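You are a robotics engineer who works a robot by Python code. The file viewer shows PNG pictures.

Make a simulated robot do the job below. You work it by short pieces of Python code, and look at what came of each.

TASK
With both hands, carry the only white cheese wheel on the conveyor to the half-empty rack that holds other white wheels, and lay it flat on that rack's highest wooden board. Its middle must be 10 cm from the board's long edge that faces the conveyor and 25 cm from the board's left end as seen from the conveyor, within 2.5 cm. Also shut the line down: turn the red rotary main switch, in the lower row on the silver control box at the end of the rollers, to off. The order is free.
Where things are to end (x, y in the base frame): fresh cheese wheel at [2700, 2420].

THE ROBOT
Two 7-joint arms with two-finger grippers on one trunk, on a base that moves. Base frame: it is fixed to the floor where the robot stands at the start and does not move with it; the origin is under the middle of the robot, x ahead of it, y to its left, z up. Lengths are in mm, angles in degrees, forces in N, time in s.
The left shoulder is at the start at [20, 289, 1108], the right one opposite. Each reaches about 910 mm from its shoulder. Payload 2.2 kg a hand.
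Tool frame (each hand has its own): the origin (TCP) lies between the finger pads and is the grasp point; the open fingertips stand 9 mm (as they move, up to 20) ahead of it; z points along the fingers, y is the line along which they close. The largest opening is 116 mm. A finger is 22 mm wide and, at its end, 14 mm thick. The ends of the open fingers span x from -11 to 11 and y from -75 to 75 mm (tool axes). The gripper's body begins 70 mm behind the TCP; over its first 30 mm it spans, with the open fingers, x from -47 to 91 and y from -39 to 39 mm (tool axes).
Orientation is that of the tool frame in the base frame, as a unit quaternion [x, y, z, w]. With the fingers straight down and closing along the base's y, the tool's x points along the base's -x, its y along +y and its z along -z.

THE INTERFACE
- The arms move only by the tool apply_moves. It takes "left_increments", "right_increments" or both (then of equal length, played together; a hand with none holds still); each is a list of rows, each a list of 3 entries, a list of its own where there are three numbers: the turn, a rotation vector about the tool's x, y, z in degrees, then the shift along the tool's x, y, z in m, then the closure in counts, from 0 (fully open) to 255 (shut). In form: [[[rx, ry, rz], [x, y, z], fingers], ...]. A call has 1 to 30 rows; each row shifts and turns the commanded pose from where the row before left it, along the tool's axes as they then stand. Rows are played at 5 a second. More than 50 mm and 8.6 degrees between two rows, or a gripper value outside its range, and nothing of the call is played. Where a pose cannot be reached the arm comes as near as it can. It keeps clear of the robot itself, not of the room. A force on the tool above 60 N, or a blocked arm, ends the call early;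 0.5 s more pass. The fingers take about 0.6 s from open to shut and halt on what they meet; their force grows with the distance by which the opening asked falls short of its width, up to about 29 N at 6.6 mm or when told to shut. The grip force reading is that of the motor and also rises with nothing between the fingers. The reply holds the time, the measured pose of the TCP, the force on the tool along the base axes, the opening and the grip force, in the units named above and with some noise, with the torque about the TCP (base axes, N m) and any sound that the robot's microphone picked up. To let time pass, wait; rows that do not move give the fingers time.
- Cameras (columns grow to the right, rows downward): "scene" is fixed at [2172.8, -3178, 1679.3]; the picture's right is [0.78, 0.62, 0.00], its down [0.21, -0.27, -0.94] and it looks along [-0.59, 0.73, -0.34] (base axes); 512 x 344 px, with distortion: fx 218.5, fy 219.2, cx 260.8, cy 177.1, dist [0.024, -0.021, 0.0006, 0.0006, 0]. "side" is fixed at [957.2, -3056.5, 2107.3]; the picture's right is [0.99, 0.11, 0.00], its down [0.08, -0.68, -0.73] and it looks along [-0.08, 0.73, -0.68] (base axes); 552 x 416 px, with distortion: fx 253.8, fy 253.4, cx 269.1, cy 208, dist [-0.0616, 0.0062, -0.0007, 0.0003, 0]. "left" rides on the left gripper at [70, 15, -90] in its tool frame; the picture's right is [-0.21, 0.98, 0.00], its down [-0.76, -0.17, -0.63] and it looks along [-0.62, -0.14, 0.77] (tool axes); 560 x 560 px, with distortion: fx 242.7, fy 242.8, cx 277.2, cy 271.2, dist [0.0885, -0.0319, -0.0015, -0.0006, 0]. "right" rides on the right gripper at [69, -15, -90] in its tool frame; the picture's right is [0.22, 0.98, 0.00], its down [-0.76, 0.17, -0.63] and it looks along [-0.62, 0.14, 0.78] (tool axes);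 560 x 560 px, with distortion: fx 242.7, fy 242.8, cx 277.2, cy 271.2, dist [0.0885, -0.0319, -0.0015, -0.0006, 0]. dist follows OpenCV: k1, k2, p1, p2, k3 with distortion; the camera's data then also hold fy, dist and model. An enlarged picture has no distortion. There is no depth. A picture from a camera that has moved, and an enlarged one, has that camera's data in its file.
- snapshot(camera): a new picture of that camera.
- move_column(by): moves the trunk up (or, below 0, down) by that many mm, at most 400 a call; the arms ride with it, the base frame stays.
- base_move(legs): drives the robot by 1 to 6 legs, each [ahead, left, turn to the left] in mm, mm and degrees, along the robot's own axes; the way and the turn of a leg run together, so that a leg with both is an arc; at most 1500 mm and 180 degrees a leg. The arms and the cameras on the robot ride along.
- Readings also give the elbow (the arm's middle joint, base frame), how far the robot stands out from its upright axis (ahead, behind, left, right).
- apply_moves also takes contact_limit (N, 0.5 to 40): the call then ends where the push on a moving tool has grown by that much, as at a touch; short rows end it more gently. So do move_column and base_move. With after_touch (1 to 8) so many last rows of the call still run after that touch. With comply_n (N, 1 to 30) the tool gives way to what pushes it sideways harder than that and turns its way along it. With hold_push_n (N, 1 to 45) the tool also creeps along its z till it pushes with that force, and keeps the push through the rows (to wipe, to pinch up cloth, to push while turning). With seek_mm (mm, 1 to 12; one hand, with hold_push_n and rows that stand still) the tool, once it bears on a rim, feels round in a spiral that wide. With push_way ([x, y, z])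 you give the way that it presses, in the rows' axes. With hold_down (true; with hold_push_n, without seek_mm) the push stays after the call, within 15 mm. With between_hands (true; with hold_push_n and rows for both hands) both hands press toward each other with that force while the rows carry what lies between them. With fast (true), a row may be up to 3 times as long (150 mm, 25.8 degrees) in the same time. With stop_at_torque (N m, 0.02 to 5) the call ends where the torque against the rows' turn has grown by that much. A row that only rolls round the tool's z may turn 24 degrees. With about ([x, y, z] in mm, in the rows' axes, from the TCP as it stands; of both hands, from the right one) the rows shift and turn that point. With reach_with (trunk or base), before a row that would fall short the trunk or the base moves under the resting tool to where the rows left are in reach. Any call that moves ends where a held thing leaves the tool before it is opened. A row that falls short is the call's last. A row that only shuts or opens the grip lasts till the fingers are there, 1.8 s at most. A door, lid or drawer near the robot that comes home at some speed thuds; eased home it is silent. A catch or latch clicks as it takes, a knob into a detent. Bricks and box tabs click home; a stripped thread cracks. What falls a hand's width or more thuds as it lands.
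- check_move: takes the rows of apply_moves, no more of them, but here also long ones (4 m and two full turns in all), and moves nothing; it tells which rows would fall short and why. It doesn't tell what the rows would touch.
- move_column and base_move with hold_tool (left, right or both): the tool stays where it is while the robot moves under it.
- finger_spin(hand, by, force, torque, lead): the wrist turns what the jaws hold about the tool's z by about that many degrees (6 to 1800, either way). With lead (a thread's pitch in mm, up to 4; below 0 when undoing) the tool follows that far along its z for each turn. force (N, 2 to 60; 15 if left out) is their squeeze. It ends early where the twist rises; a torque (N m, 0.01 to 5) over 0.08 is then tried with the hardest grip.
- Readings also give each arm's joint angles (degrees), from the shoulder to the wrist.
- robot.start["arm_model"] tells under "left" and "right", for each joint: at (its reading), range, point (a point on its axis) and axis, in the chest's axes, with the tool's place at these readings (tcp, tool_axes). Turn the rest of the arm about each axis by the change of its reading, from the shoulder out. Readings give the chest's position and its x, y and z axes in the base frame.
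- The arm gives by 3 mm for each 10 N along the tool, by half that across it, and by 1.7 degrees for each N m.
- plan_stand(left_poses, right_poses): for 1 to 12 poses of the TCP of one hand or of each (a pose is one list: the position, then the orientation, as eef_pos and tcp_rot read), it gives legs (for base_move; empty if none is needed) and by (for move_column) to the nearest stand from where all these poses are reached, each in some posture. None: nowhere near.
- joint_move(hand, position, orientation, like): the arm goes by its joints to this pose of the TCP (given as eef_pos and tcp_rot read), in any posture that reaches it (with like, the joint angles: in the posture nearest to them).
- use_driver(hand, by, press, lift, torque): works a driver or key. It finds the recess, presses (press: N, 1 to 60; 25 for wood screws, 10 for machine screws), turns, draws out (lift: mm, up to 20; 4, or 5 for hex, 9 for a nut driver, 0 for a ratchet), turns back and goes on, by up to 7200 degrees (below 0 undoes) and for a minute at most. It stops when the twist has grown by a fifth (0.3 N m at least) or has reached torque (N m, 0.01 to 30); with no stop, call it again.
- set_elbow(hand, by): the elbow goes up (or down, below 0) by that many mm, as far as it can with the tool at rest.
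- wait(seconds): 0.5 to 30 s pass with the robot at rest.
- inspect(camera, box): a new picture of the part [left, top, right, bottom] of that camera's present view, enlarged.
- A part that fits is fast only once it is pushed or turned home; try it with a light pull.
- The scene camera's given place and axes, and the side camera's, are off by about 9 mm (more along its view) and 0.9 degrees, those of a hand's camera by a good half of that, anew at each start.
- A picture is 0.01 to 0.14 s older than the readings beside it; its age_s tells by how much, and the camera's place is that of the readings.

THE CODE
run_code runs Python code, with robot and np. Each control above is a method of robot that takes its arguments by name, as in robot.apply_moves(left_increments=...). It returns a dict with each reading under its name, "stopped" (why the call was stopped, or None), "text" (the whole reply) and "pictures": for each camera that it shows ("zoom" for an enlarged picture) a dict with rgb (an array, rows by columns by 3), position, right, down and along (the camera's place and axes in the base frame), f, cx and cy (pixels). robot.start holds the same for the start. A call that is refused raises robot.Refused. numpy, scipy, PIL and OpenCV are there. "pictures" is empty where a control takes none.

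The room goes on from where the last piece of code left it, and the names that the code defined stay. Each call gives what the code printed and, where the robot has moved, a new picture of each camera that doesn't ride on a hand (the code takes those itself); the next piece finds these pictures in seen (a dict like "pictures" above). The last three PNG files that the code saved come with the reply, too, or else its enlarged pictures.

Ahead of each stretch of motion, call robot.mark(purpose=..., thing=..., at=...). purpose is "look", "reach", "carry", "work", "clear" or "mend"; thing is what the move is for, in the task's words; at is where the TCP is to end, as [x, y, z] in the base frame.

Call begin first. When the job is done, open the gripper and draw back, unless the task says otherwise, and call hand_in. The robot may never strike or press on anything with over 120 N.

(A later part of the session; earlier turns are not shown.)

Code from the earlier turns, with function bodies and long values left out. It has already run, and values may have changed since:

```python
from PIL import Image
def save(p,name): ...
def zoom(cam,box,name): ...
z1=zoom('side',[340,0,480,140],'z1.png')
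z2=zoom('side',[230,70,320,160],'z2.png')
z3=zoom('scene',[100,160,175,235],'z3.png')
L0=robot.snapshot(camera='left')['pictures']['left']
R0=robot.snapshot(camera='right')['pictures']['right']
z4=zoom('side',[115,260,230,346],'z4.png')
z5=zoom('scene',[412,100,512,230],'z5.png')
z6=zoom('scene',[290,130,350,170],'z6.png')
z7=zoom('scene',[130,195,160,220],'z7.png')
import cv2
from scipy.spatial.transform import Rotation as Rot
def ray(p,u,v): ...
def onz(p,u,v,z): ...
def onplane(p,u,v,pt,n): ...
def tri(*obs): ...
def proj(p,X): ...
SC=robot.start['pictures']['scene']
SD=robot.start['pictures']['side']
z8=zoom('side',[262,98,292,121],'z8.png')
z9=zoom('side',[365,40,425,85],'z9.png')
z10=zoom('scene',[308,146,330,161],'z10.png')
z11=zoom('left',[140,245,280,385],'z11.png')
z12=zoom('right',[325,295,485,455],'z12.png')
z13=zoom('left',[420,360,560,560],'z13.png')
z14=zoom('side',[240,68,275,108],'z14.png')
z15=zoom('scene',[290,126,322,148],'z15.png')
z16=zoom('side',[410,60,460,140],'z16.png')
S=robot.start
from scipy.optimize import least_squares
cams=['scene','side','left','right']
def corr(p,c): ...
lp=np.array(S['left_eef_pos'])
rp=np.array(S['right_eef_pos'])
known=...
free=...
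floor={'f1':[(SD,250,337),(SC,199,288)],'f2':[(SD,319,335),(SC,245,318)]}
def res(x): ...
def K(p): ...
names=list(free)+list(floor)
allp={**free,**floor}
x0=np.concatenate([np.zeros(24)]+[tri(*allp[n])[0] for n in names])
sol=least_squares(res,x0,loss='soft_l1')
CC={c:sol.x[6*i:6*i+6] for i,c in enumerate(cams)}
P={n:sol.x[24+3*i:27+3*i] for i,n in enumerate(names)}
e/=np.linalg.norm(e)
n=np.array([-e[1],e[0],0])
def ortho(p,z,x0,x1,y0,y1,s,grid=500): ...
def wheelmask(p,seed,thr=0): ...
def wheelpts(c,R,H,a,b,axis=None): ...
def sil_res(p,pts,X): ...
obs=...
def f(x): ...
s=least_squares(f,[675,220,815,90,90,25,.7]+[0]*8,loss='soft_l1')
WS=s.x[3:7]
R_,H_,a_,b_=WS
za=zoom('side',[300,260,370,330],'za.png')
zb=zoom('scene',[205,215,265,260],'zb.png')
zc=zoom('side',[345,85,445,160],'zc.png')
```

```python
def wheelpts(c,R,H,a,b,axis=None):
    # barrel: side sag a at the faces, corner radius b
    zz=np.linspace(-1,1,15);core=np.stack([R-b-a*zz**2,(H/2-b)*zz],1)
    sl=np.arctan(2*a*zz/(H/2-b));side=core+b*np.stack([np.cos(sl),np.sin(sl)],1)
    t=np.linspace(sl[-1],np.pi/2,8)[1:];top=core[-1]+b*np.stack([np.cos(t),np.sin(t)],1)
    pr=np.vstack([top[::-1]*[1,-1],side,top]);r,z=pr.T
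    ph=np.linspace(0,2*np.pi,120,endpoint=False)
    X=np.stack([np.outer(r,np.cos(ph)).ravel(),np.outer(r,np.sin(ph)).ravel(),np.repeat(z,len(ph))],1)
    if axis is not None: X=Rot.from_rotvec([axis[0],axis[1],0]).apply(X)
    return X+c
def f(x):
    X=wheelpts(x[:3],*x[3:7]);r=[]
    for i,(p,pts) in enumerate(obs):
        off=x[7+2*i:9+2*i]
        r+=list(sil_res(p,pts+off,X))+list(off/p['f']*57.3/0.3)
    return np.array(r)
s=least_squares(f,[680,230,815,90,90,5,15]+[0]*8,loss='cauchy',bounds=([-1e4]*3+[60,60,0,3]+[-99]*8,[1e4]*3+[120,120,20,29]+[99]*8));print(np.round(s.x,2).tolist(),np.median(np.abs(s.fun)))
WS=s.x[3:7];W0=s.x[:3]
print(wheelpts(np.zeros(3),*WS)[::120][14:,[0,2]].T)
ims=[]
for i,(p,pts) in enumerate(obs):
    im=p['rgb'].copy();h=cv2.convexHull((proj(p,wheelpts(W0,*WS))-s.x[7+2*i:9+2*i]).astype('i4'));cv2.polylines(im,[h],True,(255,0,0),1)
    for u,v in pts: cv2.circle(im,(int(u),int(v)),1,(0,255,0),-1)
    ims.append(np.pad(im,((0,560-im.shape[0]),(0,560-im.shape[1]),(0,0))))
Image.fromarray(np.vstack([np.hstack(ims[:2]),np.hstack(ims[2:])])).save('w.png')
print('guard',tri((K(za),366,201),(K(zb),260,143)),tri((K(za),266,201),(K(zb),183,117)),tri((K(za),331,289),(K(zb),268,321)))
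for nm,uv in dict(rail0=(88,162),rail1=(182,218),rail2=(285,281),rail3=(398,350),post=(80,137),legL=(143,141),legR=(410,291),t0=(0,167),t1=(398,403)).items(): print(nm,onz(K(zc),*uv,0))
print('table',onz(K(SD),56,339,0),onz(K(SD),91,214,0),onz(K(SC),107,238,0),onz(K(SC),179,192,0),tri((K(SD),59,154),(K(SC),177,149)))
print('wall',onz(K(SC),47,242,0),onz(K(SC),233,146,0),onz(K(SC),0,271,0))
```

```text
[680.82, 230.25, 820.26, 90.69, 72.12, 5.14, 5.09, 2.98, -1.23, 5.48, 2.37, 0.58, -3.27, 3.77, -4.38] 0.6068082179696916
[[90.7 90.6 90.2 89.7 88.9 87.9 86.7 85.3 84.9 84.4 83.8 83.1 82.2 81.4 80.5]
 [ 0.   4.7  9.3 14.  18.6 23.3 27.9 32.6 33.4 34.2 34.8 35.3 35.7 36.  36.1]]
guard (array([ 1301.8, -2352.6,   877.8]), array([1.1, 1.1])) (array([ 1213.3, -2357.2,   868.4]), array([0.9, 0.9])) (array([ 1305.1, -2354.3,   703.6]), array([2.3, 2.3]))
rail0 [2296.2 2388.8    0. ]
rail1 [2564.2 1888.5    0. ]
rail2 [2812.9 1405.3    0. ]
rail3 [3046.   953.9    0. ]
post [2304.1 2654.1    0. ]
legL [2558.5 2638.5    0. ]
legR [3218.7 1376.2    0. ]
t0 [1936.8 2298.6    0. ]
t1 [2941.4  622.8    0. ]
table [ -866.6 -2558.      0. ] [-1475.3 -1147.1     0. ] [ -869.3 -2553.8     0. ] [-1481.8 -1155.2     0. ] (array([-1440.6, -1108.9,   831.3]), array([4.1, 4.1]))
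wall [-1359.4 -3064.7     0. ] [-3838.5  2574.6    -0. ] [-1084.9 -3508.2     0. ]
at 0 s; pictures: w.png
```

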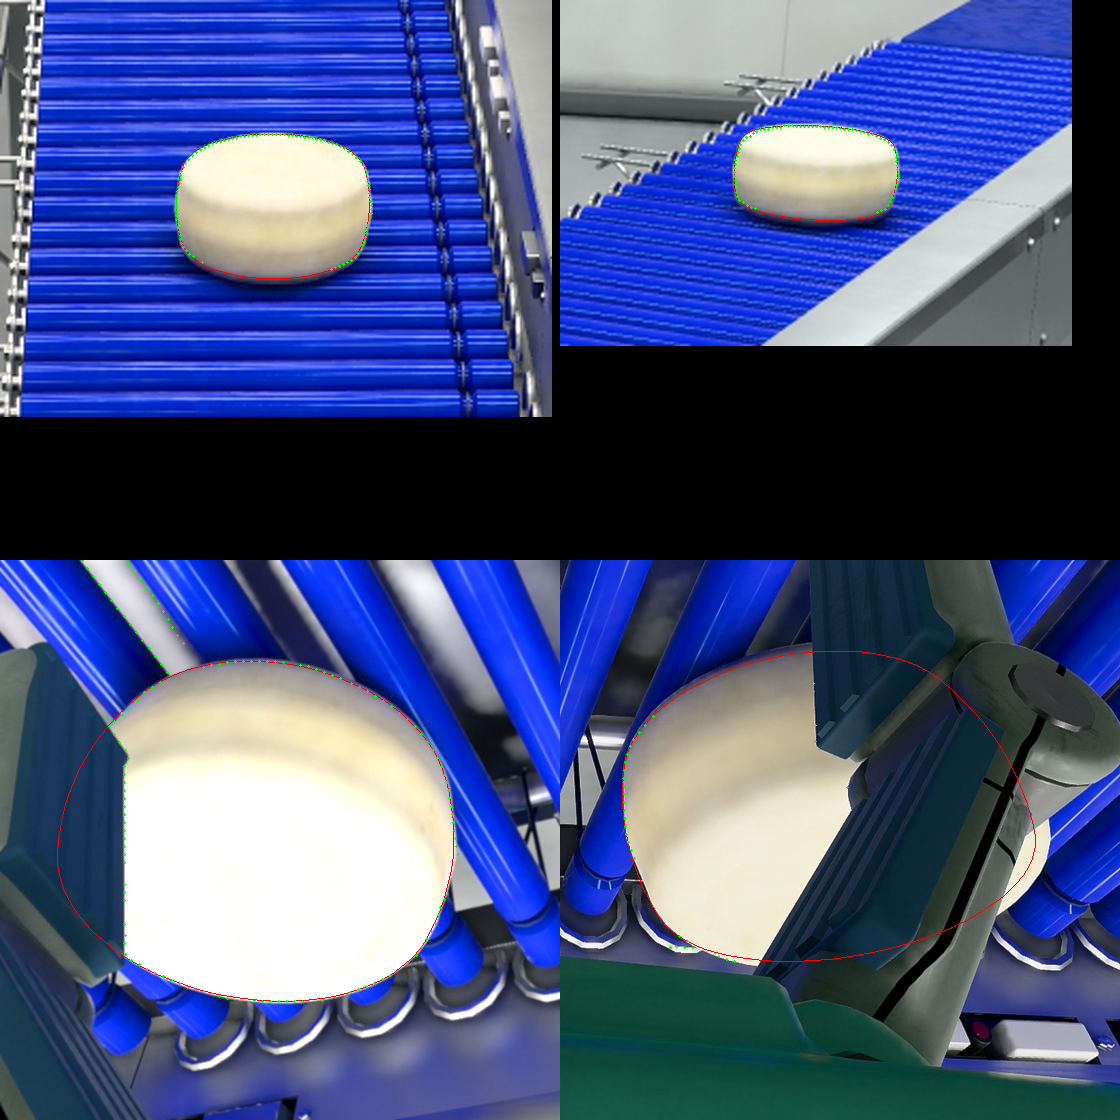

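```python
ST=dict(robot.start)
def upd(r,show=True):
    global ST
    ST={**ST,**{k:v for k,v in r.items() if k!='pictures'}}
    if show: print(r['text'])
    return r
def Rz2(a):
    a=np.radians(a);return np.array([[np.cos(a),-np.sin(a)],[np.sin(a),np.cos(a)]])
def legs_to(wps,start=None):
    p=np.array(ST['robot x, y, heading'] if start is None else start,float);out=[]
    for w in wps:
        th=(w[2]-p[2]+180)%360-180
        v=Rz2(-p[2]-th/2)@(np.array(w[:2])-p[:2])/np.sinc(th/360)
        out.append([round(float(v[0]),1),round(float(v[1]),1),round(float(th),2)]);p=np.array(w,float)
    return out
def sim(legs,start=None,n=20):
    p=np.array(ST['robot x, y, heading'] if start is None else start,float);out=[p]
    for a,l,th in legs:
        for s in np.linspace(0,1,n+1)[1:]:
            out.append(np.r_[p[:2]+Rz2(p[2]+s*th/2)@np.array([a,l])*s*np.sinc(s*th/360),p[2]+s*th])
        p=out[-1]
    return np.array(out)
robot.mark(purpose='reach',thing='red rotary main switch',at=[590,-2575,905])
r=upd(robot.base_move(legs=[[-110,-280,-35]]))
print(sim([[-110,-280,-35]],[0,0,0])[-1])
```

```text
t: 2.6
left_eef_pos: [401.7, -112.1, 1049.7]
left_tcp_rot: [0.291, 0.957, -0.001, -0.001]
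left_force: [0.4, 0.2, 0.4]
left_wrist_torque: [0.02, -0.01, -0.01]
left_width: 114.4
left_grip_force: 0.1
left_joint angles: [161.2, -1.9, -23.2, 112.3, 11.5, -51.5, -28.8]
left_elbow: [115.3, -80.2, 1444.8]
right_eef_pos: [123.5, -489.4, 964.8]
right_tcp_rot: [0.291, 0.957, 0.001, -0.001]
right_force: [-0.3, -0.7, 0.5]
right_wrist_torque: [0.0, -0.01, 0.0]
right_width: 114.3
right_grip_force: 0.0
right_joint angles: [148.4, -5.2, 37.3, 110.8, -22.3, -42.6, 51.7]
right_elbow: [-121.5, -555.5, 1403.0]
trunk travel left (down, up): [-252.0, 238.0]
robot x, y, heading: [-183.0, -227.4, -33.7]
stands out: [477.0, 299.0, 496.0, 350.0]
chest position: [-177.3, -230.1, 1107.7]
chest axes: [[0.8308, -0.5566, -0.0035], [0.5566, 0.8308, -0.001], [0.0035, -0.0011, 1.0]]
[-186.2 -230.3  -35. ]
at 3 s; pictures: scene, side
```

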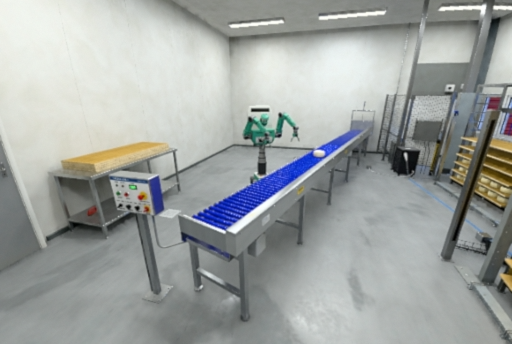

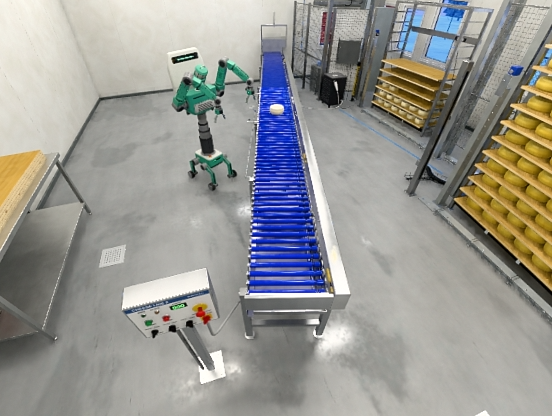

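```python
def snap(tag,show=True):
    a=robot.snapshot(camera='left')['pictures']['left'];b=robot.snapshot(camera='right')['pictures']['right']
    a['cam']='left';b['cam']='right'
    if show: save(a,'L%s.png'%tag);save(b,'R%s.png'%tag)
    return a,b
def brief():
    for k in ('stopped','t','robot x, y, heading','left_eef_pos','left_tcp_rot','left_force','left_wrist_torque','left_width','left_joint angles','right_eef_pos','right_tcp_rot','right_force','right_wrist_torque','right_width','right_joint angles','stands out','chest position'): print(k,ST[k] if not isinstance(ST[k],np.ndarray) else ST[k].tolist())
L1,R1=snap('1',False)
lg=legs_to([(-310,-900,-88),(-390,-1750,-88)]);print(lg)
r=upd(robot.base_move(legs=lg),False);brief()
L2,R2=snap('2')
```

```text
[[545.7, -455.4, -54.3], [846.7, -109.6, 0.0]]
stopped None
t 10.5
robot x, y, heading [-418.5, -1745.4, -89.4]
left_eef_pos [9.9, -2159.5, 1048.5]
left_tcp_rot [0.704, 0.71, 0.001, -0.003]
left_force [-0.2, -0.2, 0.0]
left_wrist_torque [0.0, -0.01, -0.02]
left_width 114.4
left_joint angles [161.3, -1.8, -23.3, 112.4, 11.4, -51.5, -28.9]
right_eef_pos [-459.4, -2143.0, 964.7]
right_tcp_rot [0.703, 0.711, 0.0, -0.002]
right_force [-0.5, 0.0, 0.1]
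right_wrist_torque [0.07, 0.0, 0.0]
right_width 114.3
right_joint angles [148.4, -5.3, 37.4, 110.9, -22.2, -42.6, 51.7]
stands out [477.0, 309.0, 496.0, 350.0]
chest position [-413.4, -1750.0, 1107.7]
at 10 s; pictures: scene, side, L2.png, R2.png
```

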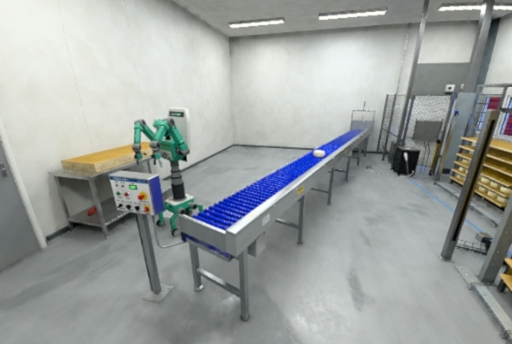

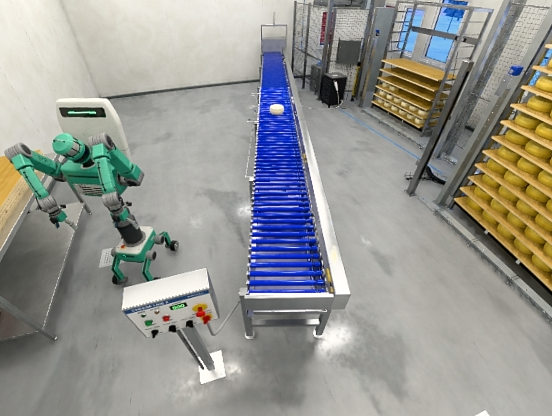

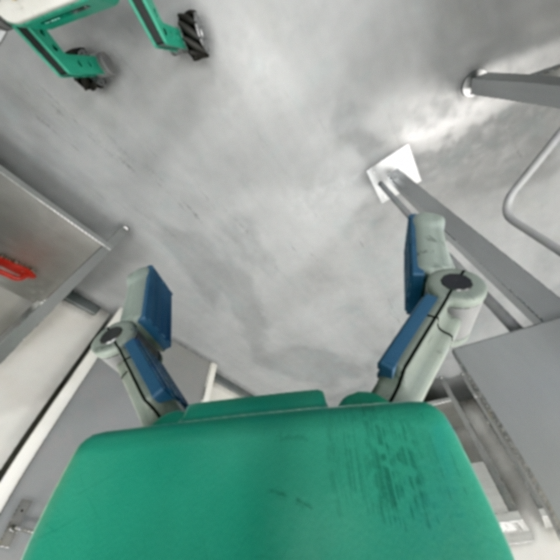

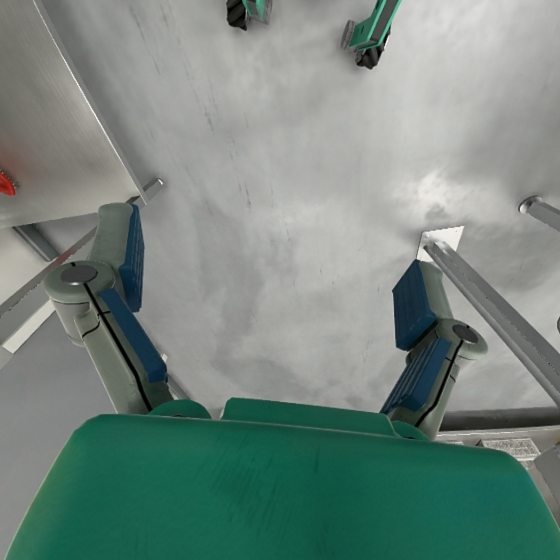

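```python
Image.fromarray(np.hstack([ortho(K(L2),0,-1500,3500,-6000,-1500,7),ortho(K(R2),0,-1500,3500,-6000,-1500,7)])).save('o.png')
a=zoom('left',[400,340,560,560],'t.png');a['cam']='left';Image.fromarray(a['rgb'][::-1,::-1]).save('t.png')
b=zoom('right',[420,370,560,510],'t2.png');b['cam']='right';Image.fromarray(b['rgb'][::-1,::-1]).save('t2.png')
print(onz(K(L2),126,228,0),onz(K(R2),161,181,0),onz(K(L2),470,85,0),onz(K(R2),526,205,0))
print(onz(K(R2),445,411,0),onz(K(R2),558,407,0),onz(K(L2),440,378,0),onz(K(L2),453,349,851))
```

```text
[ -876.1 -2571.1     0. ] [ -868.9 -2543.9     0. ] [  676.9 -2278.9     0. ] [  700.9 -2301.5     0. ]
[ 1702.  -4250.7     0. ] [ 2636.1 -3914.7     0. ] [ 1011.1 -4427.1     0. ] [  275.5 -2567.4   851. ]
at 10 s; pictures: o.png, t.png, t2.png
```

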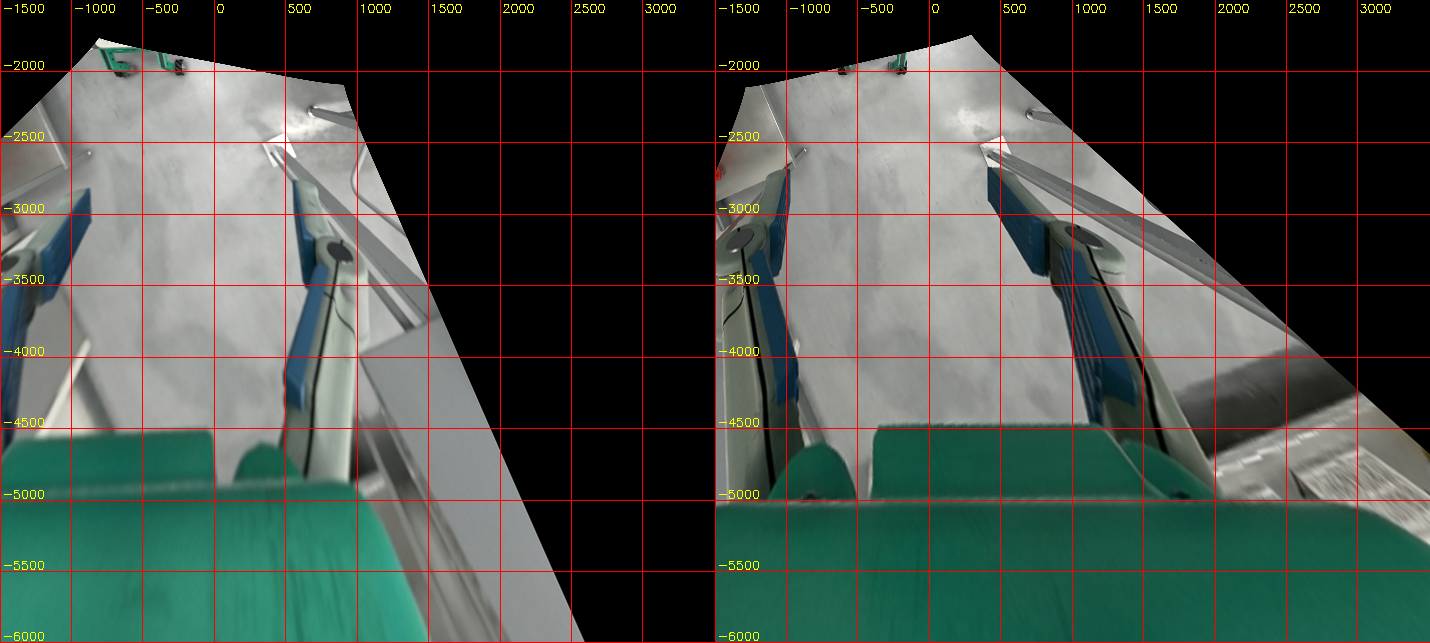

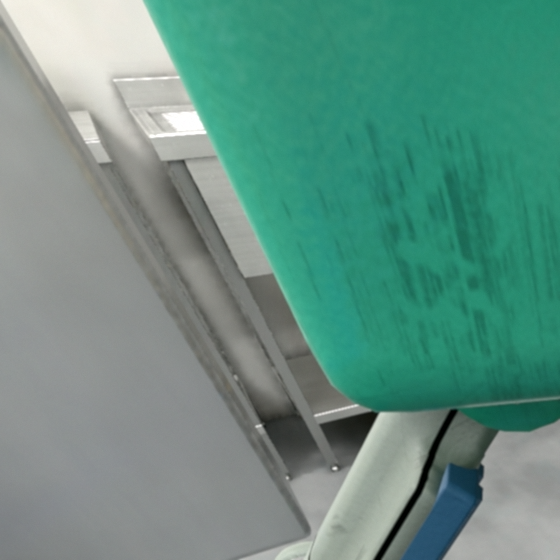

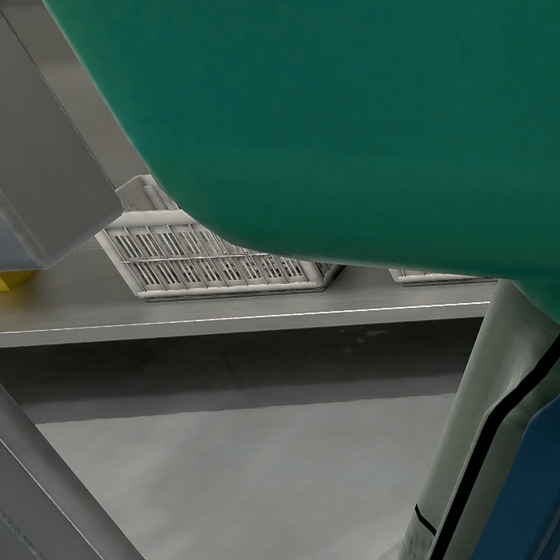

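```python
from scipy.spatial.transform import Slerp
AM=robot.start['arm_model']
def fk(h,q):
    m=AM[h];pts=np.array(m['point']+[m['tcp']],float);ax=np.array(m['axis'],float);T=np.array(m['tool_axes'],float).T
    for i in range(7):
        R=Rot.from_rotvec(ax[i]/np.linalg.norm(ax[i])*np.radians(q[i]-m['at'][i])).as_matrix()
        pts[i+1:]=(pts[i+1:]-pts[i])@R.T+pts[i];ax[i+1:]=ax[i+1:]@R.T;T=R@T
    return pts,T,ax
def pose(h): return np.array(ST[h+'_eef_pos'],float),Rot.from_quat(ST[h+'_tcp_rot'])
def r2w(p,R=None,base=None):
    b=ST['robot x, y, heading'] if base is None else base;Z=Rot.from_euler('z',b[2],degrees=True)
    q=Z.apply(p)+[b[0],b[1],0]
    return q if R is None else (q,Z*R)
def w2r(p,R=None,base=None):
    b=ST['robot x, y, heading'] if base is None else base;Z=Rot.from_euler('z',-b[2],degrees=True)
    q=Z.apply(np.array(p,float)-[b[0],b[1],0])
    return q if R is None else (q,Z*R)
def rows_from(start,poses,grips):
    p,R=start;out=[]
    if np.isscalar(grips): grips=[grips]*len(poses)
    for (q,Q),g in zip(poses,grips):
        out.append([np.degrees((R.inv()*Q).as_rotvec()).tolist(),(R.inv().apply(q-p)/1000).tolist(),int(round(g))]);p,R=q,Q
    return out
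def bez(ctrl,s):
    c=np.array(ctrl,float)
    while len(c)>1: c=c[:-1]*(1-s)+c[1:]*s
    return c[0]
def path(start,end,n,via=(),rot_end=1.0,ease=0.5):
    sl=Slerp([0,1],Rot.concatenate([start[1],end[1]]));out=[]
    for i in range(1,n+1):
        t=i/n;s=(1-ease)*t+ease*(3*t*t-2*t**3)
        out.append((bez([start[0],*via,end[0]],s),sl(min(1,s/rot_end))))
    return out
def mx(rows): return max(np.linalg.norm(r[0]) for r in rows),1000*max(np.linalg.norm(r[1]) for r in rows)
def frame(z,x):
    z=np.array(z,float);z/=np.linalg.norm(z);x=np.array(x,float);x-=z*(x@z);x/=np.linalg.norm(x);return Rot.from_matrix(np.stack([x,np.cross(z,x),z],1))
pa=np.radians(23.4);PE=np.array([np.cos(pa),np.sin(pa),0]);PN=np.array([np.sin(pa),-np.cos(pa),0]);UP=np.array([0,0,1.])
cs=np.array([onplane(K(z7),u,v,P['BR'],PN) for u,v in[(236,142),(320,153),(336,243),(252,226)]]);KN=cs.mean(0);print(cs,KN)
def swR(ang): # blade angle, clockwise from up as seen from the front; camera on the side away from the pointer
    a=np.radians(ang);return frame(-PN,-(np.cos(a)*UP+np.sin(a)*PE))
for stand in ([800,-3330,85],[700,-3350,75],[850,-3300,90]):
    print(stand,w2r(KN,base=stand),'hand from panel',(r2w([420,422,1048],base=stand)-KN)@PN,(r2w([398,-47,965],base=stand)-KN)@PN)
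    def conv(p,R): return r2w(*w2r(p,R,base=stand))
    ps=path(pose('left'),conv(KN+110*PN,swR(45)),18)+[conv(KN+25*PN,swR(45)),conv(KN+25*PN,swR(-45))]
    print(robot.check_move(left_increments=rows_from(pose('left'),ps,0))['text'])
zd=zoom('side',[197,309,217,324],'zd.png');zd['cam']='side'
ze=zoom('scene',[140,204,152,213],'ze.png');ze['cam']='scene'
```

```text
[[  555.2 -2577.3   927.5]
 [  605.4 -2555.5   928.4]
 [  604.8 -2555.8   873.8]
 [  554.8 -2577.4   876.2]] [  580.1 -2566.5   901.5]
[800, -3330, 85] [741.4 285.6 901.5] hand from panel 217.88219409386983 460.3022167508943
left hand would fall short: row 20 (row 20: joint 5, 7 at its end (1 is at the shoulder); short by 2.0 mm and 8.0 degrees; another posture of the arm reaches the last pose; with reach_with the robot looks for a place from which the rows are in reach)
[700, -3350, 75] [725.8 318.6 901.5] hand from panel 175.41269902140692 483.97226403310253
every row is in reach
[850, -3300, 90] [733.5 269.9 901.5] hand from panel 227.319414051575 433.7723765243347
every row is in reach
at 10 s; pictures: scene, side, zd.png, ze.png
```

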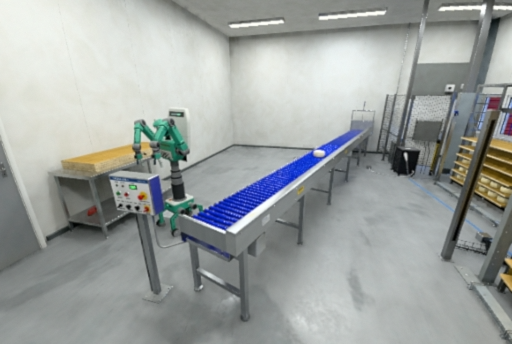

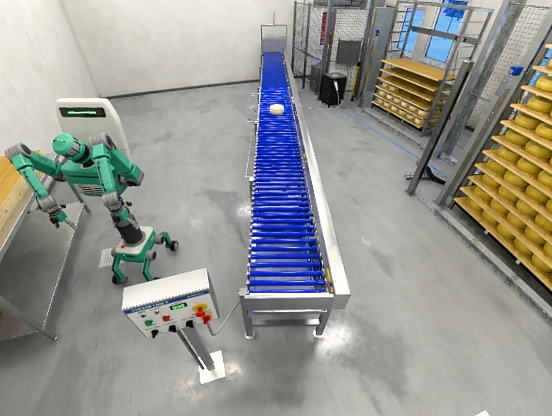

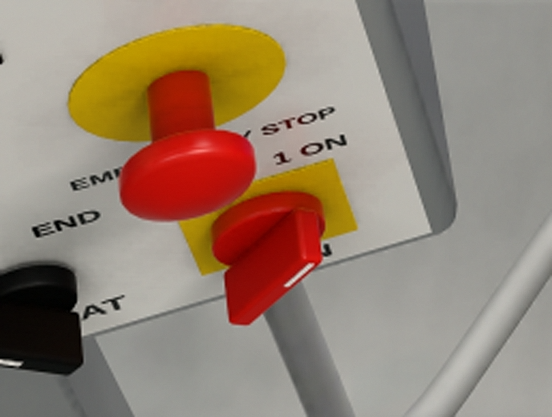

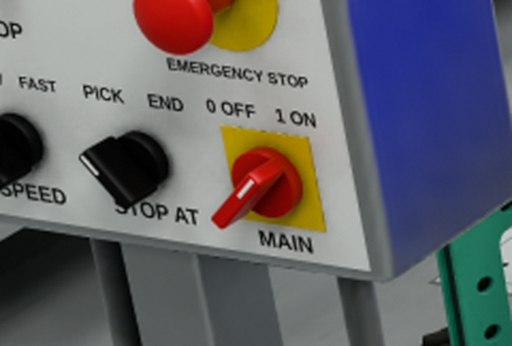

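```python
def pc(X): X=np.array(X)-KN;return np.array([X@PE,X@UP,X@PN])
A=tri((K(zd),240,323),(K(ze),217,222));B=tri((K(zd),316,260),(K(ze),253,176));print(pc(A[0]),A[1],pc(B[0]),B[1])
for a,b in[((335,159),(310,136)),((357,229),(327,232)),((203,275),(238,214))]: print(pc(tri((K(zd),*a),(K(ze),*b))[0]))
print('estop',pc(tri((K(zd),187,181),(K(ze),168,13))[0]))
d=pc(B[0])-pc(A[0]);print(np.degrees(np.arctan2(d[0],d[1])))
for stand in ([850,-3300,90],[880,-3270,92],[900,-3250,95],[830,-3280,88],[870,-3320,88]):
    print(stand,w2r(KN,base=stand),'hand from panel',(r2w([420,422,1048],base=stand)-KN)@PN)
    def conv(p,R): return r2w(*w2r(p,R,base=stand))
    ps=path(pose('left'),conv(KN+120*PN,swR(45)),18)+[conv(KN+30*PN,swR(45))]+[conv(KN+30*PN,swR(a)) for a in(30,15,0,-15,-30,-45,-55)]
    print(robot.check_move(left_increments=rows_from(pose('left'),ps,0))['text'])
def segd(p,a,b):
    a=np.array(a,float);b=np.array(b,float);t=np.clip((p-a)@(b-a)/((b-a)@(b-a)),0,1);return np.linalg.norm(p-a-t*(b-a))
OBS={'box':[(269,-2587),(309,-2682),(335,-2715),(650,-2590),(595,-2445),(269,-2587)],'table':[(-1460,-1110),(-835,-2570),(-1450,-2840)],'wall':[(-1359,-3065),(-600,-4810)],'sink':[(0,-4850),(2900,-3620)],
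'conv':[(360,300),(690,-2420),(1305,-2353),(690,2800)],'post':[(2480,-330),(2560,-300),(2570,100),(3050,100)],'rail2':[(2480,-330),(2650,-700),(3330,-2000)],'white':[(2330,-2700),(2400,-2690)],'rail':[(2296,2389),(3046,954)],'black':[(1400,2900),(1600,2550),(1950,2600),(2304,2654)]}
def clear(tr,foot):
    out={}
    for p in tr:
        for nm,(x,y,rr) in foot.items():
            w=p[:2]+Rz2(p[2])@[x,y]
            for o,pl in OBS.items():
                d=min(segd(w,a,b) for a,b in zip(pl,pl[1:]))-rr
                if d<out.get(o,(400,))[0]: out[o]=(round(d),nm,np.round(p).tolist())
    return out
BASEF={'fl':(215,205,80),'fr':(215,-205,80),'rl':(-215,205,90),'rr':(-215,-205,90)}
foot={**BASEF,'sl':(20,289,65),'sr':(20,-289,65),'hl':(420,422,80),'hr':(398,-47,80)}
lg=legs_to([(-385,-2500,-85),(250,-3400,-10),(870,-3285,91)]);print(lg);tr=sim(lg);print(clear(tr,foot));print(tr[::5])
```

```text
[ -9.7 -11.3  29.9] [0.6 0.6] [20.9 20.3 31.4] [1. 1.]
[32.6 30.4  3.3]
[ 31.6 -25.2   3. ]
[-21.5 -21.5   4.9]
estop [ -6.1 109.8  36.8]
44.038275702678355
[850, -3300, 90] [733.5 269.9 901.5] hand from panel 227.319414051575
every row is in reach
[880, -3270, 92] [713.5 275.2 901.5] hand from panel 219.73311898251103
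every row is in reach
[900, -3250, 95] [708.8 259.1 901.5] hand from panel 222.61061145189882
every row is in reach
[830, -3280, 88] [704.3 274.7 901.5] hand from panel 193.6632670616352
left hand would fall short: row 25, 26 (row 25: joint 5, 7 at its end (1 is at the shoulder); short by 3.0 mm and 12.0 degrees; another posture of the arm reaches the last pose; with reach_with the robot looks for a place from which the rows are in reach)
[870, -3320, 88] [742.9 316.1 901.5] hand from panel 246.25936771438566
every row is in reach
[[755.5, -3.4, 4.4], [1174.6, -150.4, 75.0], [623.8, -360.1, 101.0]]
{'table': (101, 'sr', [-385.0, -2500.0, -85.0]), 'box': (105, 'hl', [870.0, -3285.0, 91.0]), 'conv': (384, 'hl', [689.0, -3455.0, 56.0])}
[[ -418.5 -1745.4   -89.4]
 [ -415.6 -1934.3   -88.3]
 [ -409.  -2123.    -87.2]
 [ -398.8 -2311.6   -86.1]
 [ -385.  -2500.    -85. ]
 [ -348.7 -2792.5   -66.2]
 [ -220.3 -3057.7   -47.5]
 [  -13.4 -3267.7   -28.8]
 [  250.  -3400.    -10. ]
 [  408.6 -3482.1    15.2]
 [  587.1 -3488.7    40.5]
 [  751.3 -3418.5    65.8]
 [  870.  -3285.     91. ]]
at 10 s; pictures: scene, side
```

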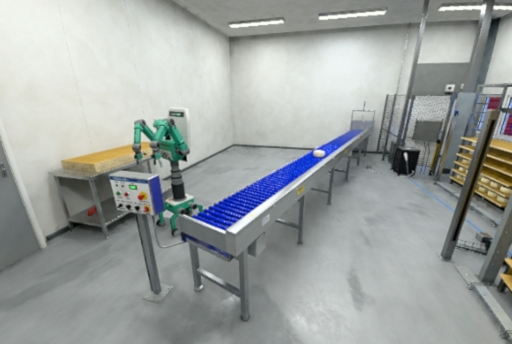

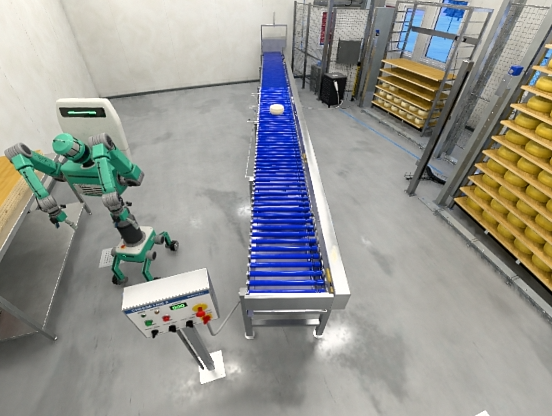

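```python
KN=KN+5.5*PE+4*UP+3*PN
lg=legs_to([(-365,-2500,-85),(250,-3380,-10)]);print(lg);print(clear(sim(lg),foot))
r=upd(robot.base_move(legs=lg),False);print(ST['stopped'],ST['robot x, y, heading'])
L3,R3=snap('3')
if not r['stopped']:
    lg=legs_to([(890,-3300,92)]);c=clear(sim(lg),foot);print(lg,c)
    if min(v[0] for v in c.values())>90:
        r=upd(robot.base_move(legs=lg),False);brief()
```

```text
[[756.5, 16.6, 4.4], [1144.3, -151.7, 75.0]]
{'table': (121, 'sr', [-365.0, -2500.0, -85.0]), 'box': (137, 'hl', [-393.0, -2199.0, -87.0])}
None [258.6, -3413.5, -11.2]
[[637.1, -370.9, 103.2]] {'box': (131, 'hl', [890.0, -3300.0, 92.0])}
stopped None
t 25.3
robot x, y, heading [902.6, -3300.0, 91.9]
left_eef_pos [467.9, -2899.1, 1048.1]
left_tcp_rot [0.72, -0.694, 0.0, 0.001]
left_force [-0.4, 0.1, 0.8]
left_wrist_torque [-0.01, -0.01, 0.0]
left_width 114.4
left_joint angles [161.2, -1.7, -23.3, 112.3, 11.5, -51.5, -28.9]
right_eef_pos [936.9, -2901.4, 964.5]
right_tcp_rot [0.721, -0.693, 0.0, -0.001]
right_force [-0.2, 0.6, -0.5]
right_wrist_torque [-0.05, -0.02, 0.02]
right_width 114.3
right_joint angles [148.4, -5.3, 37.3, 110.8, -22.3, -42.7, 51.7]
stands out [477.0, 312.0, 497.0, 349.0]
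chest position [902.4, -3297.2, 1107.2]
at 25 s; pictures: scene, side, L3.png, R3.png
```

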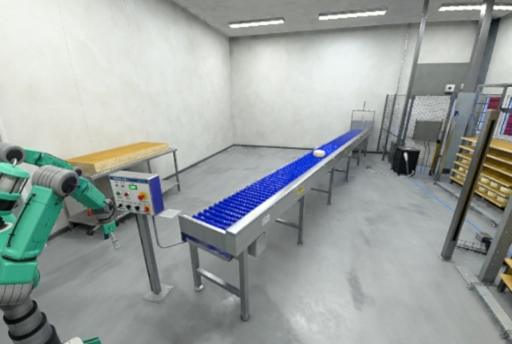

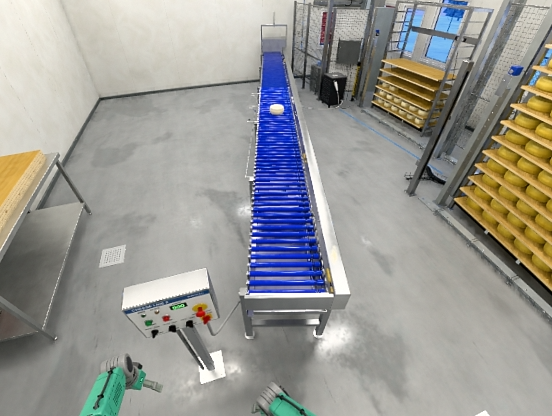

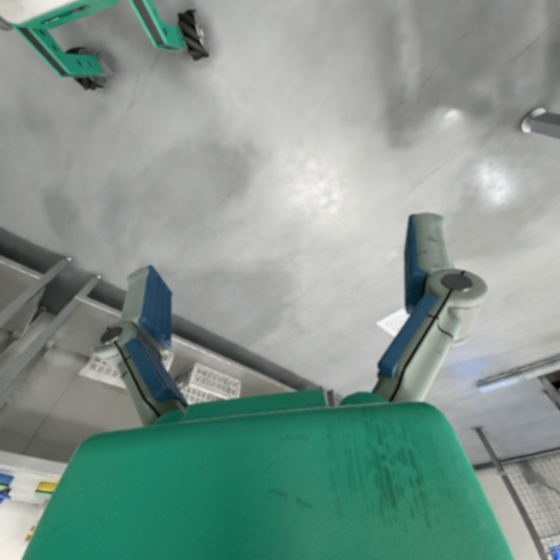

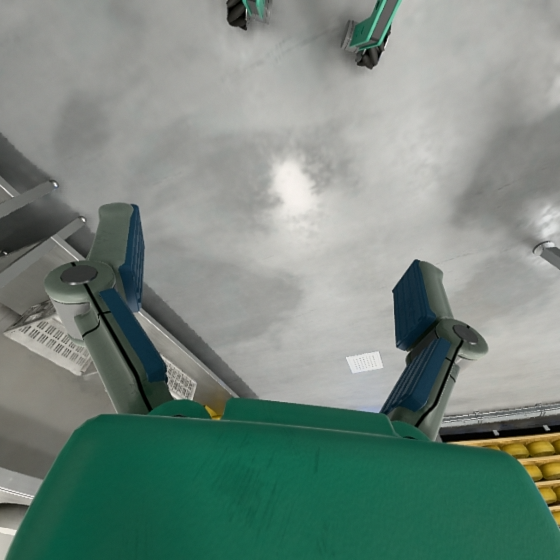

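```python
L4,R4=snap('4')
def chest(): return np.array(ST['chest position'],float),Rot.from_matrix(np.array(ST['chest axes'],float))
def fkw(h,q,ch=None):
    c,C=chest() if ch is None else ch;pts,T,ax=fk(h,q);return C.apply(pts)+c,C*Rot.from_matrix(T),C.apply(ax)
for h in('left','right'): 
    a=fkw(h,ST[h+'_joint angles']);print(a[0][-1]-pose(h)[0],np.degrees((a[1].inv()*pose(h)[1]).magnitude()))
def ik(h,q0,p,R,ch=None,lam=.03,it=30):
    q=np.array(q0,float)
    for _ in range(it):
        pts,T,ax=fkw(h,q,ch);e=np.r_[(p-pts[-1])/1000,.3*(R*T.inv()).as_rotvec()]
        if np.linalg.norm(e)<2e-4:break
        J=np.vstack([np.cross(ax,pts[-1]-pts[:7]).T/1000,.3*ax.T]);q+=np.degrees(J.T@np.linalg.solve(J@J.T+lam**2*np.eye(6),e))
    return q
q=q0=np.array(ST['left_joint angles'])
pre=(KN+110*PN,swR(45))
ps=path(pose('left'),pre,18)+[(KN+30*PN,swR(45))]+[(KN+30*PN,swR(a)) for a in(15,-15,-45)]
for i,(p,R) in enumerate(ps):
    q=ik('left',q,p,R)
    if i%2 or i>17:print(q)
qg=ik('left',[125,-5,0,105,0,50,0],*pre);print('goal',qg)
for s in np.linspace(0,1,7): a=fkw('left',q0+(qg-q0)*s);print(pc(a[0][-1]),pc(a[0][5]))
```

```text
[ 837.5 -824.7    5.6] 175.78972741026232
[ -98.7 -784.5    3.2] 175.66341676550877
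[ 232.1  -71.1  -14.5  333.6  -14.9   76.8 -244.9]
[ 241.   -54.7  -25.3  355.2    1.    80.5 -245.9]
[ 254.8  -57.4   -9.3  356.9    7.4   67.5 -243.7]
[ 273.1  -56.9    1.1  370.2   17.6   61.6 -243.6]
[ 260.1  -55.7    2.2  346.6   19.    36.4 -257.4]
[ 262.1  -57.6   19.8  337.1   27.5   18.8 -282.1]
[ 277.4  -59.6   59.2  337.2   40.6   12.1 -322.7]
[ 290.4  -55.    86.5  343.6   52.6   17.1 -352.8]
[ 294.3  -47.8   91.8  354.6   55.9   26.1 -359. ]
[ 287.7  -40.6   38.3  357.   103.7   26.8 -354.2]
[ 287.7  -40.5   38.   357.1  104.    26.9 -324.2]
[ 287.7  -40.5   38.   357.1  104.    26.9 -294.2]
[ 287.7  -40.5   38.   357.1  104.    26.9 -264.2]
goal [  -45.8   312.6 -1802.1    29.3   678.5  1065.8  -511.4]
[ 200.6  148.3 1347.2] [ 200.3  356.  1346.4]
[ 292.5  140.3 1304.9] [ 145.3  221.1 1427.1]
[ 644.8  243.6 1558.9] [ 593.4  303.1 1366.7]
[607.2 590.7 719.1] [579.7 713.  884.7]
[-373.   665.5  667.4] [-180.6  643.3  742.5]
[-119.1  173.7  645.4] [-291.3  115.8  544.7]
[  2.3   0.4 112.3] [  2.3   1.5 320. ]
at 25 s; pictures: L4.png, R4.png
```

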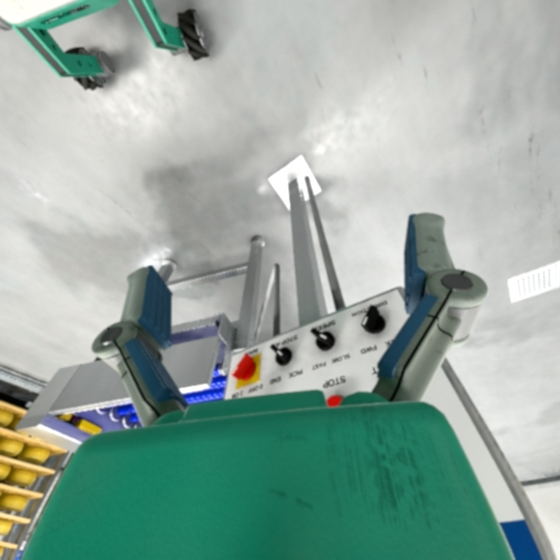

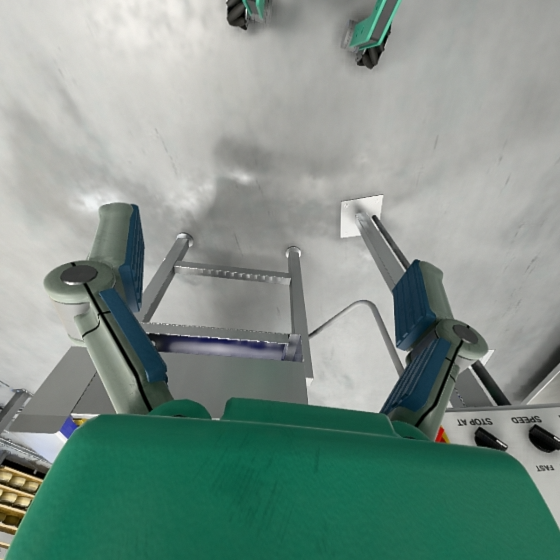

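```python
def chest(): return np.array(ST['chest position'],float),Rot.from_matrix(np.array(ST['chest axes'],float).T)
for h in('left','right'): 
    a=fkw(h,ST[h+'_joint angles']);print(a[0][-1]-pose(h)[0],np.degrees((a[1].inv()*pose(h)[1]).magnitude()))
q=q0
for i,(p,R) in enumerate(ps):
    q=ik('left',q,p,R)
    if i%2 or i>17:print(q)
qg=ik('left',[125,-5,0,105,0,50,0],*pre);print('goal',qg)
for s in np.linspace(0,1,7): a=fkw('left',q0+(qg-q0)*s);print(pc(a[0][-1]),pc(a[0][5]))
zf=zoom('left',[215,335,285,405],'zf.png');zf['cam']='left'
print(proj(K(zf),[KN+27*(a*PE+b*UP) for a in(-1,1) for b in(-1,1)]),proj(zf,[KN+27*(a*PE+b*UP) for a in(-1,1) for b in(-1,1)]))
```

```text
[ 1.  -2.9  2.7] 0.27450126097472644
[ 1.2 -3.7  2.7] 0.06432286369490416
[160.5  -3.9 -20.9 114.8  12.8 -42.5 -28.5]
[159.9  -7.1 -17.4 118.5  14.7 -29.7 -27.9]
[157.7 -11.1 -13.3 122.1  17.  -13.8 -26.5]
[153.2 -16.5  -9.7 124.4  19.8   3.6 -24. ]
[146.1 -24.2  -8.3 124.1  23.9  20.1 -20.8]
[136.9 -33.1 -10.4 120.9  30.8  33.3 -18.7]
[126.5 -40.  -15.2 115.2  39.7  43.3 -19.8]
[116.8 -42.9 -20.1 108.4  47.5  51.4 -23.6]
[109.7 -43.1 -23.5 102.4  52.   57.7 -27.4]
[104.3 -34.1 -28.7  87.5  49.   52.3 -33.2]
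[107.  -29.  -21.   87.4  46.1  56.6  -8.2]
[109.  -23.3 -13.3  87.4  42.6  61.2  16.4]
[110.1 -16.9  -5.7  87.4  38.4  65.7  40.5]
goal [112.7 -36.8 -15.8 102.4  49.3  63.3 -32.6]
[-240.8  145.3  260.8] [-241.3  353.   260.8]
[-215.2  112.4  189.1] [-196.9  311.8  244.4]
[-184.    85.4  129.2] [-152.2  260.9  235.5]
[-145.2   62.2   87.3] [-108.7  201.8  236.6]
[-99.2  40.9  68.1] [-68.  136.6 249.8]
[-49.3  20.2  75.3] [-31.5  68.2 276.6]
[ -0.1   0.1 110.1] [ -0.1   0.1 317.8]
[[316.7 128.2]
 [295.5 353.7]
 [135.9 195. ]
 [ 98.1 417.2]] [[343.7 125.9]
 [327.3 351.2]
 [164.4 195.9]
 [131.4 417.9]]
at 25 s; pictures: zf.png
```

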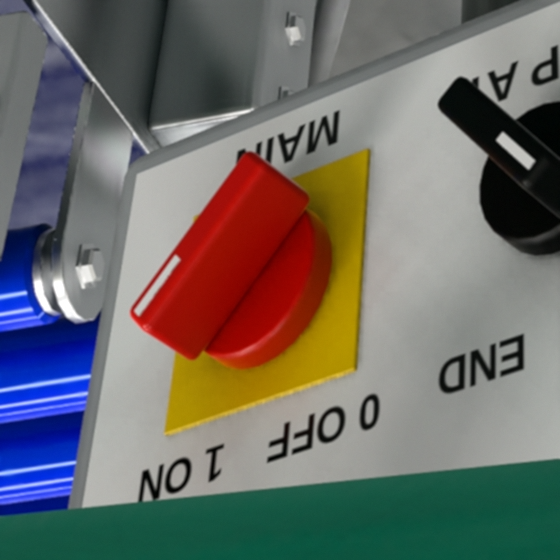

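```python
pre=(KN+105*PN,swR(45))
ps=path(pose('left'),pre,18)
gr=np.linspace(0,160,19)[1:]
rows=rows_from(pose('left'),ps,gr);print(mx(rows))
ext=ps+[(KN+30*PN,swR(45))]+[(KN+30*PN,swR(a)) for a in(30,15,0,-15,-30,-45,-55)]
t=robot.check_move(left_increments=rows_from(pose('left'),ext,160))['text'];print(t)
if 'every row' in t:
    robot.mark(purpose='reach',thing='red rotary main switch',at=(KN+30*PN).tolist())
    r=upd(robot.apply_moves(left_increments=rows),False);brief()
    print(pc(pose('left')[0]))
    L5,R5=snap('5')
```

```text
(np.float64(6.403542940989666), np.float64(22.0715765276715))
every row is in reach
stopped None
t 30.5
robot x, y, heading [902.6, -3300.0, 91.9]
left_eef_pos [629.1, -2661.6, 904.0]
left_tcp_rot [-0.398, 0.585, 0.694, 0.133]
left_force [-0.3, 0.2, 0.1]
left_wrist_torque [0.0, -0.01, 0.0]
left_width 41.4
left_joint angles [114.7, -11.4, 7.8, 102.0, 35.2, 81.5, -53.8]
right_eef_pos [937.1, -2902.0, 965.2]
right_tcp_rot [0.721, -0.693, 0.0, -0.001]
right_force [-0.2, 0.4, 0.8]
right_wrist_torque [0.01, 0.02, 0.03]
right_width 114.3
right_joint angles [148.5, -5.3, 37.4, 110.9, -22.2, -42.6, 51.8]
stands out [681.0, 312.0, 357.0, 351.0]
chest position [904.6, -3296.2, 1108.4]
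[  1.7  -1.5 103.7]
at 30 s; pictures: scene, side, L5.png, R5.png
```

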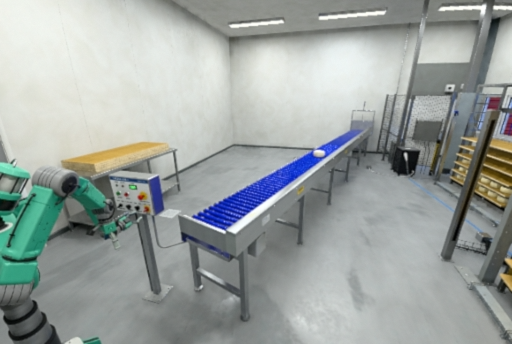

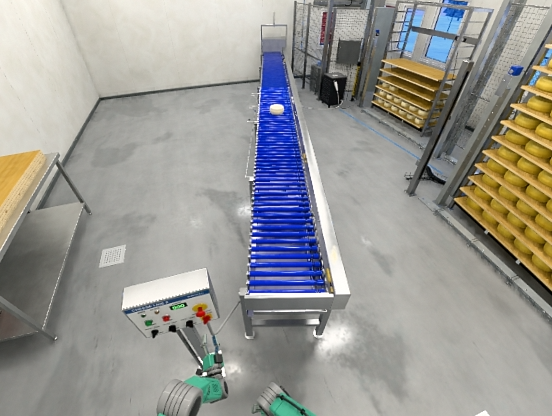

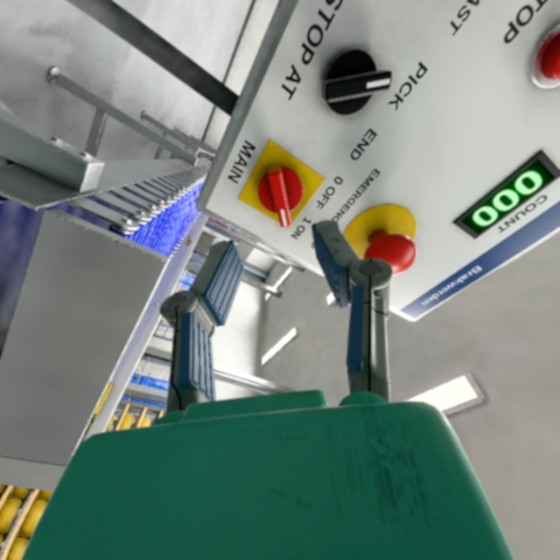

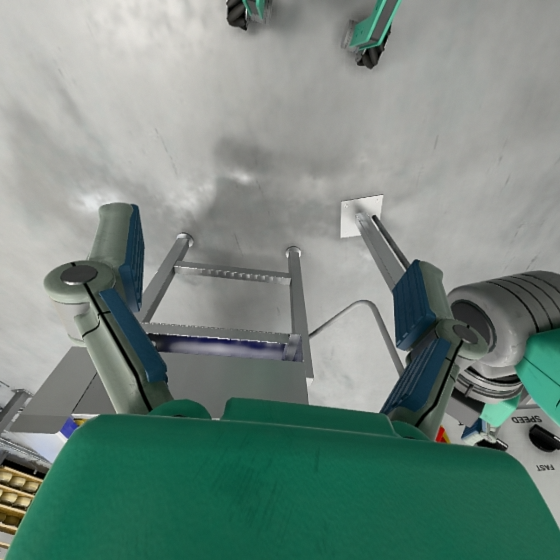

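```python
zg=zoom('left',[200,125,360,285],'zg.png');zg['cam']='left'
zh=zoom('side',[190,305,230,365],'zh.png');zh['cam']='side'
zi=zoom('scene',[120,198,156,230],'zi.png');zi['cam']='scene'
p,R=pose('left')
tips=[p+R.apply([x,y,19]) for y in(-20.7,20.7) for x in(-11,11)]
pl=[KN+27*(a*PE+b*UP) for a in(-1,1) for b in(-1,1)]
print(proj(zg,tips),proj(zg,pl));print(proj(K(zh),tips),proj(K(zi),tips))
```

```text
[[170.9 487.3]
 [128.  372.5]
 [424.5 442.2]
 [408.2 317. ]] [[248.4  18.8]
 [455.1 167.4]
 [127.3 239. ]
 [317.1 349.6]]
[[306.2 194.1]
 [287.5 209.5]
 [256.8 190.6]
 [237.9 206.4]] [[295.3 189. ]
 [280.2 206.7]
 [250.5 143.7]
 [235.6 161.7]]
at 30 s; pictures: zg.png, zh.png, zi.png
```

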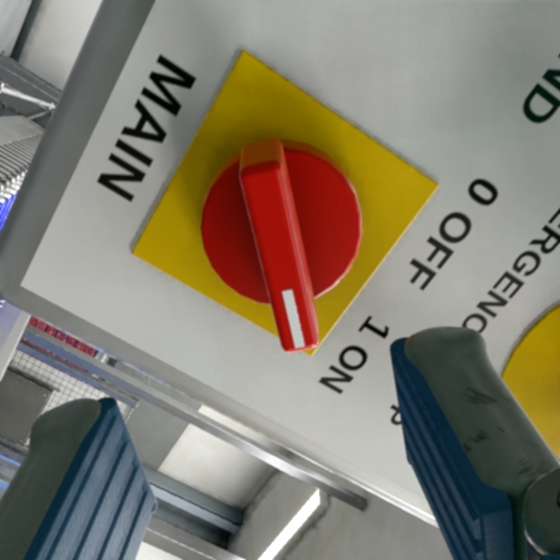

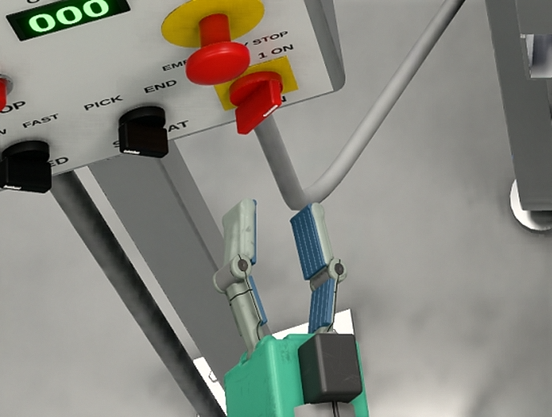

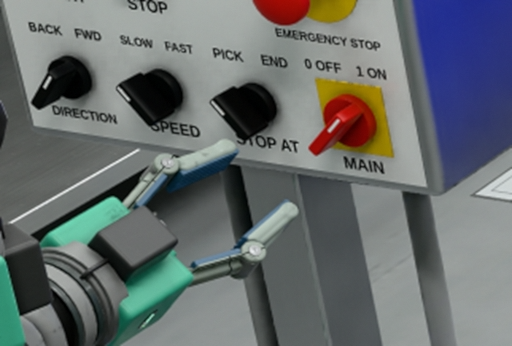

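```python
for a,b,t in[((310,206),(286,201),0),((257,201),(238,152),2)]:
    X,e=tri((K(zh),*a),(K(zi),*b));print('tip in tool',R.inv().apply(X-p),e)
print('KN in tool',R.inv().apply(KN-p))
def f(x):
    c=x[:6];k=KN+x[6]*PE+x[7]*UP+x[8]*PN;hs=x[9];tz,tx=x[10:12];r=list(c[:3]/.5)+list(c[3:]/3)+[(hs-27)/.5,(tz-17)/2,(tx-10)/1]
    pl=[k+hs*(a*PE+b*UP) for a in(-1,1) for b in(-1,1)]
    r+=list(((proj(corr(zg,c),pl)-[(243,50),(438,186),(132,252),(312,357)])/2).ravel())
    r+=list(((proj(corr(zf,c),np.array(pl)+x[12:15])-[(370,148),(357,370),(196,216),(166,434)])/2).ravel())+list(x[12:15]/1.5)
    tp=[p+R.apply([tx,y,tz]) for y in(-20.7,20.7)]+[p+R.apply([-tx,-20.7,tz])]
    r+=list(((proj(corr(zg,c),tp)-[(111,399),(391,343),(158,503)])/4).ravel())
    return np.array(r)
s=least_squares(f,[0]*9+[27,17,10,0,0,0]);print(np.round(s.x,2).tolist(),s.fun)
K2=KN+s.x[6]*PE+s.x[7]*UP+s.x[8]*PN;print('K2 in tool',R.inv().apply(K2-p))
```

```text
tip in tool [ -8.6 -23.8  11. ] [1. 1.]
tip in tool [-8.6 20.6 11.6] [1.3 1.3]
KN in tool [  0.1   2.4 103.7]
[-0.23, -0.66, 0.32, 3.75, -2.1, -2.99, 3.38, 2.85, -7.64, 26.82, 16.67, 10.4, -2.09, 0.04, -1.31] [-0.5 -1.3  0.6  1.2 -0.7 -1.  -0.4 -0.2  0.4 -0.2  0.1  0.3 -0.7 -0.   0.9 -0.1 -0.8  0.3  0.1 -0.5  0.2  0.  -0.2 -0.2  0.1 -1.4  0.  -0.9  1.
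 -0.  -0.2  0.1 -0.   0.2]
K2 in tool [ -4.3   2.  111.4]
at 30 s; pictures: none, as the robot has not moved
```

```python
KN=p+R.apply([-2.5,2.8,110])
g=(KN+32*PN,swR(45))
# rows run from the commanded pose; keep the measured offset
rows=rows_from((p,pre[1]),path((p,pre[1]),g,6,ease=.8),[165,172,180,188,195,200])
r=upd(robot.apply_moves(left_increments=rows),False);print(ST['stopped'],pc(pose('left')[0]),ST['left_force'],ST['left_width'])
zg2=zoom('left',[200,170,360,330],'zg.png')
zh2=zoom('side',[194,305,224,335],'zh.png')
zi2=zoom('scene',[132,200,156,218],'zi.png')
```

```text
None [-1.4  5.7 33.7] [-0.6, -0.3, 0.5] 22.5
at 33 s; pictures: scene, side, zg.png, zh.png, zi.png
```

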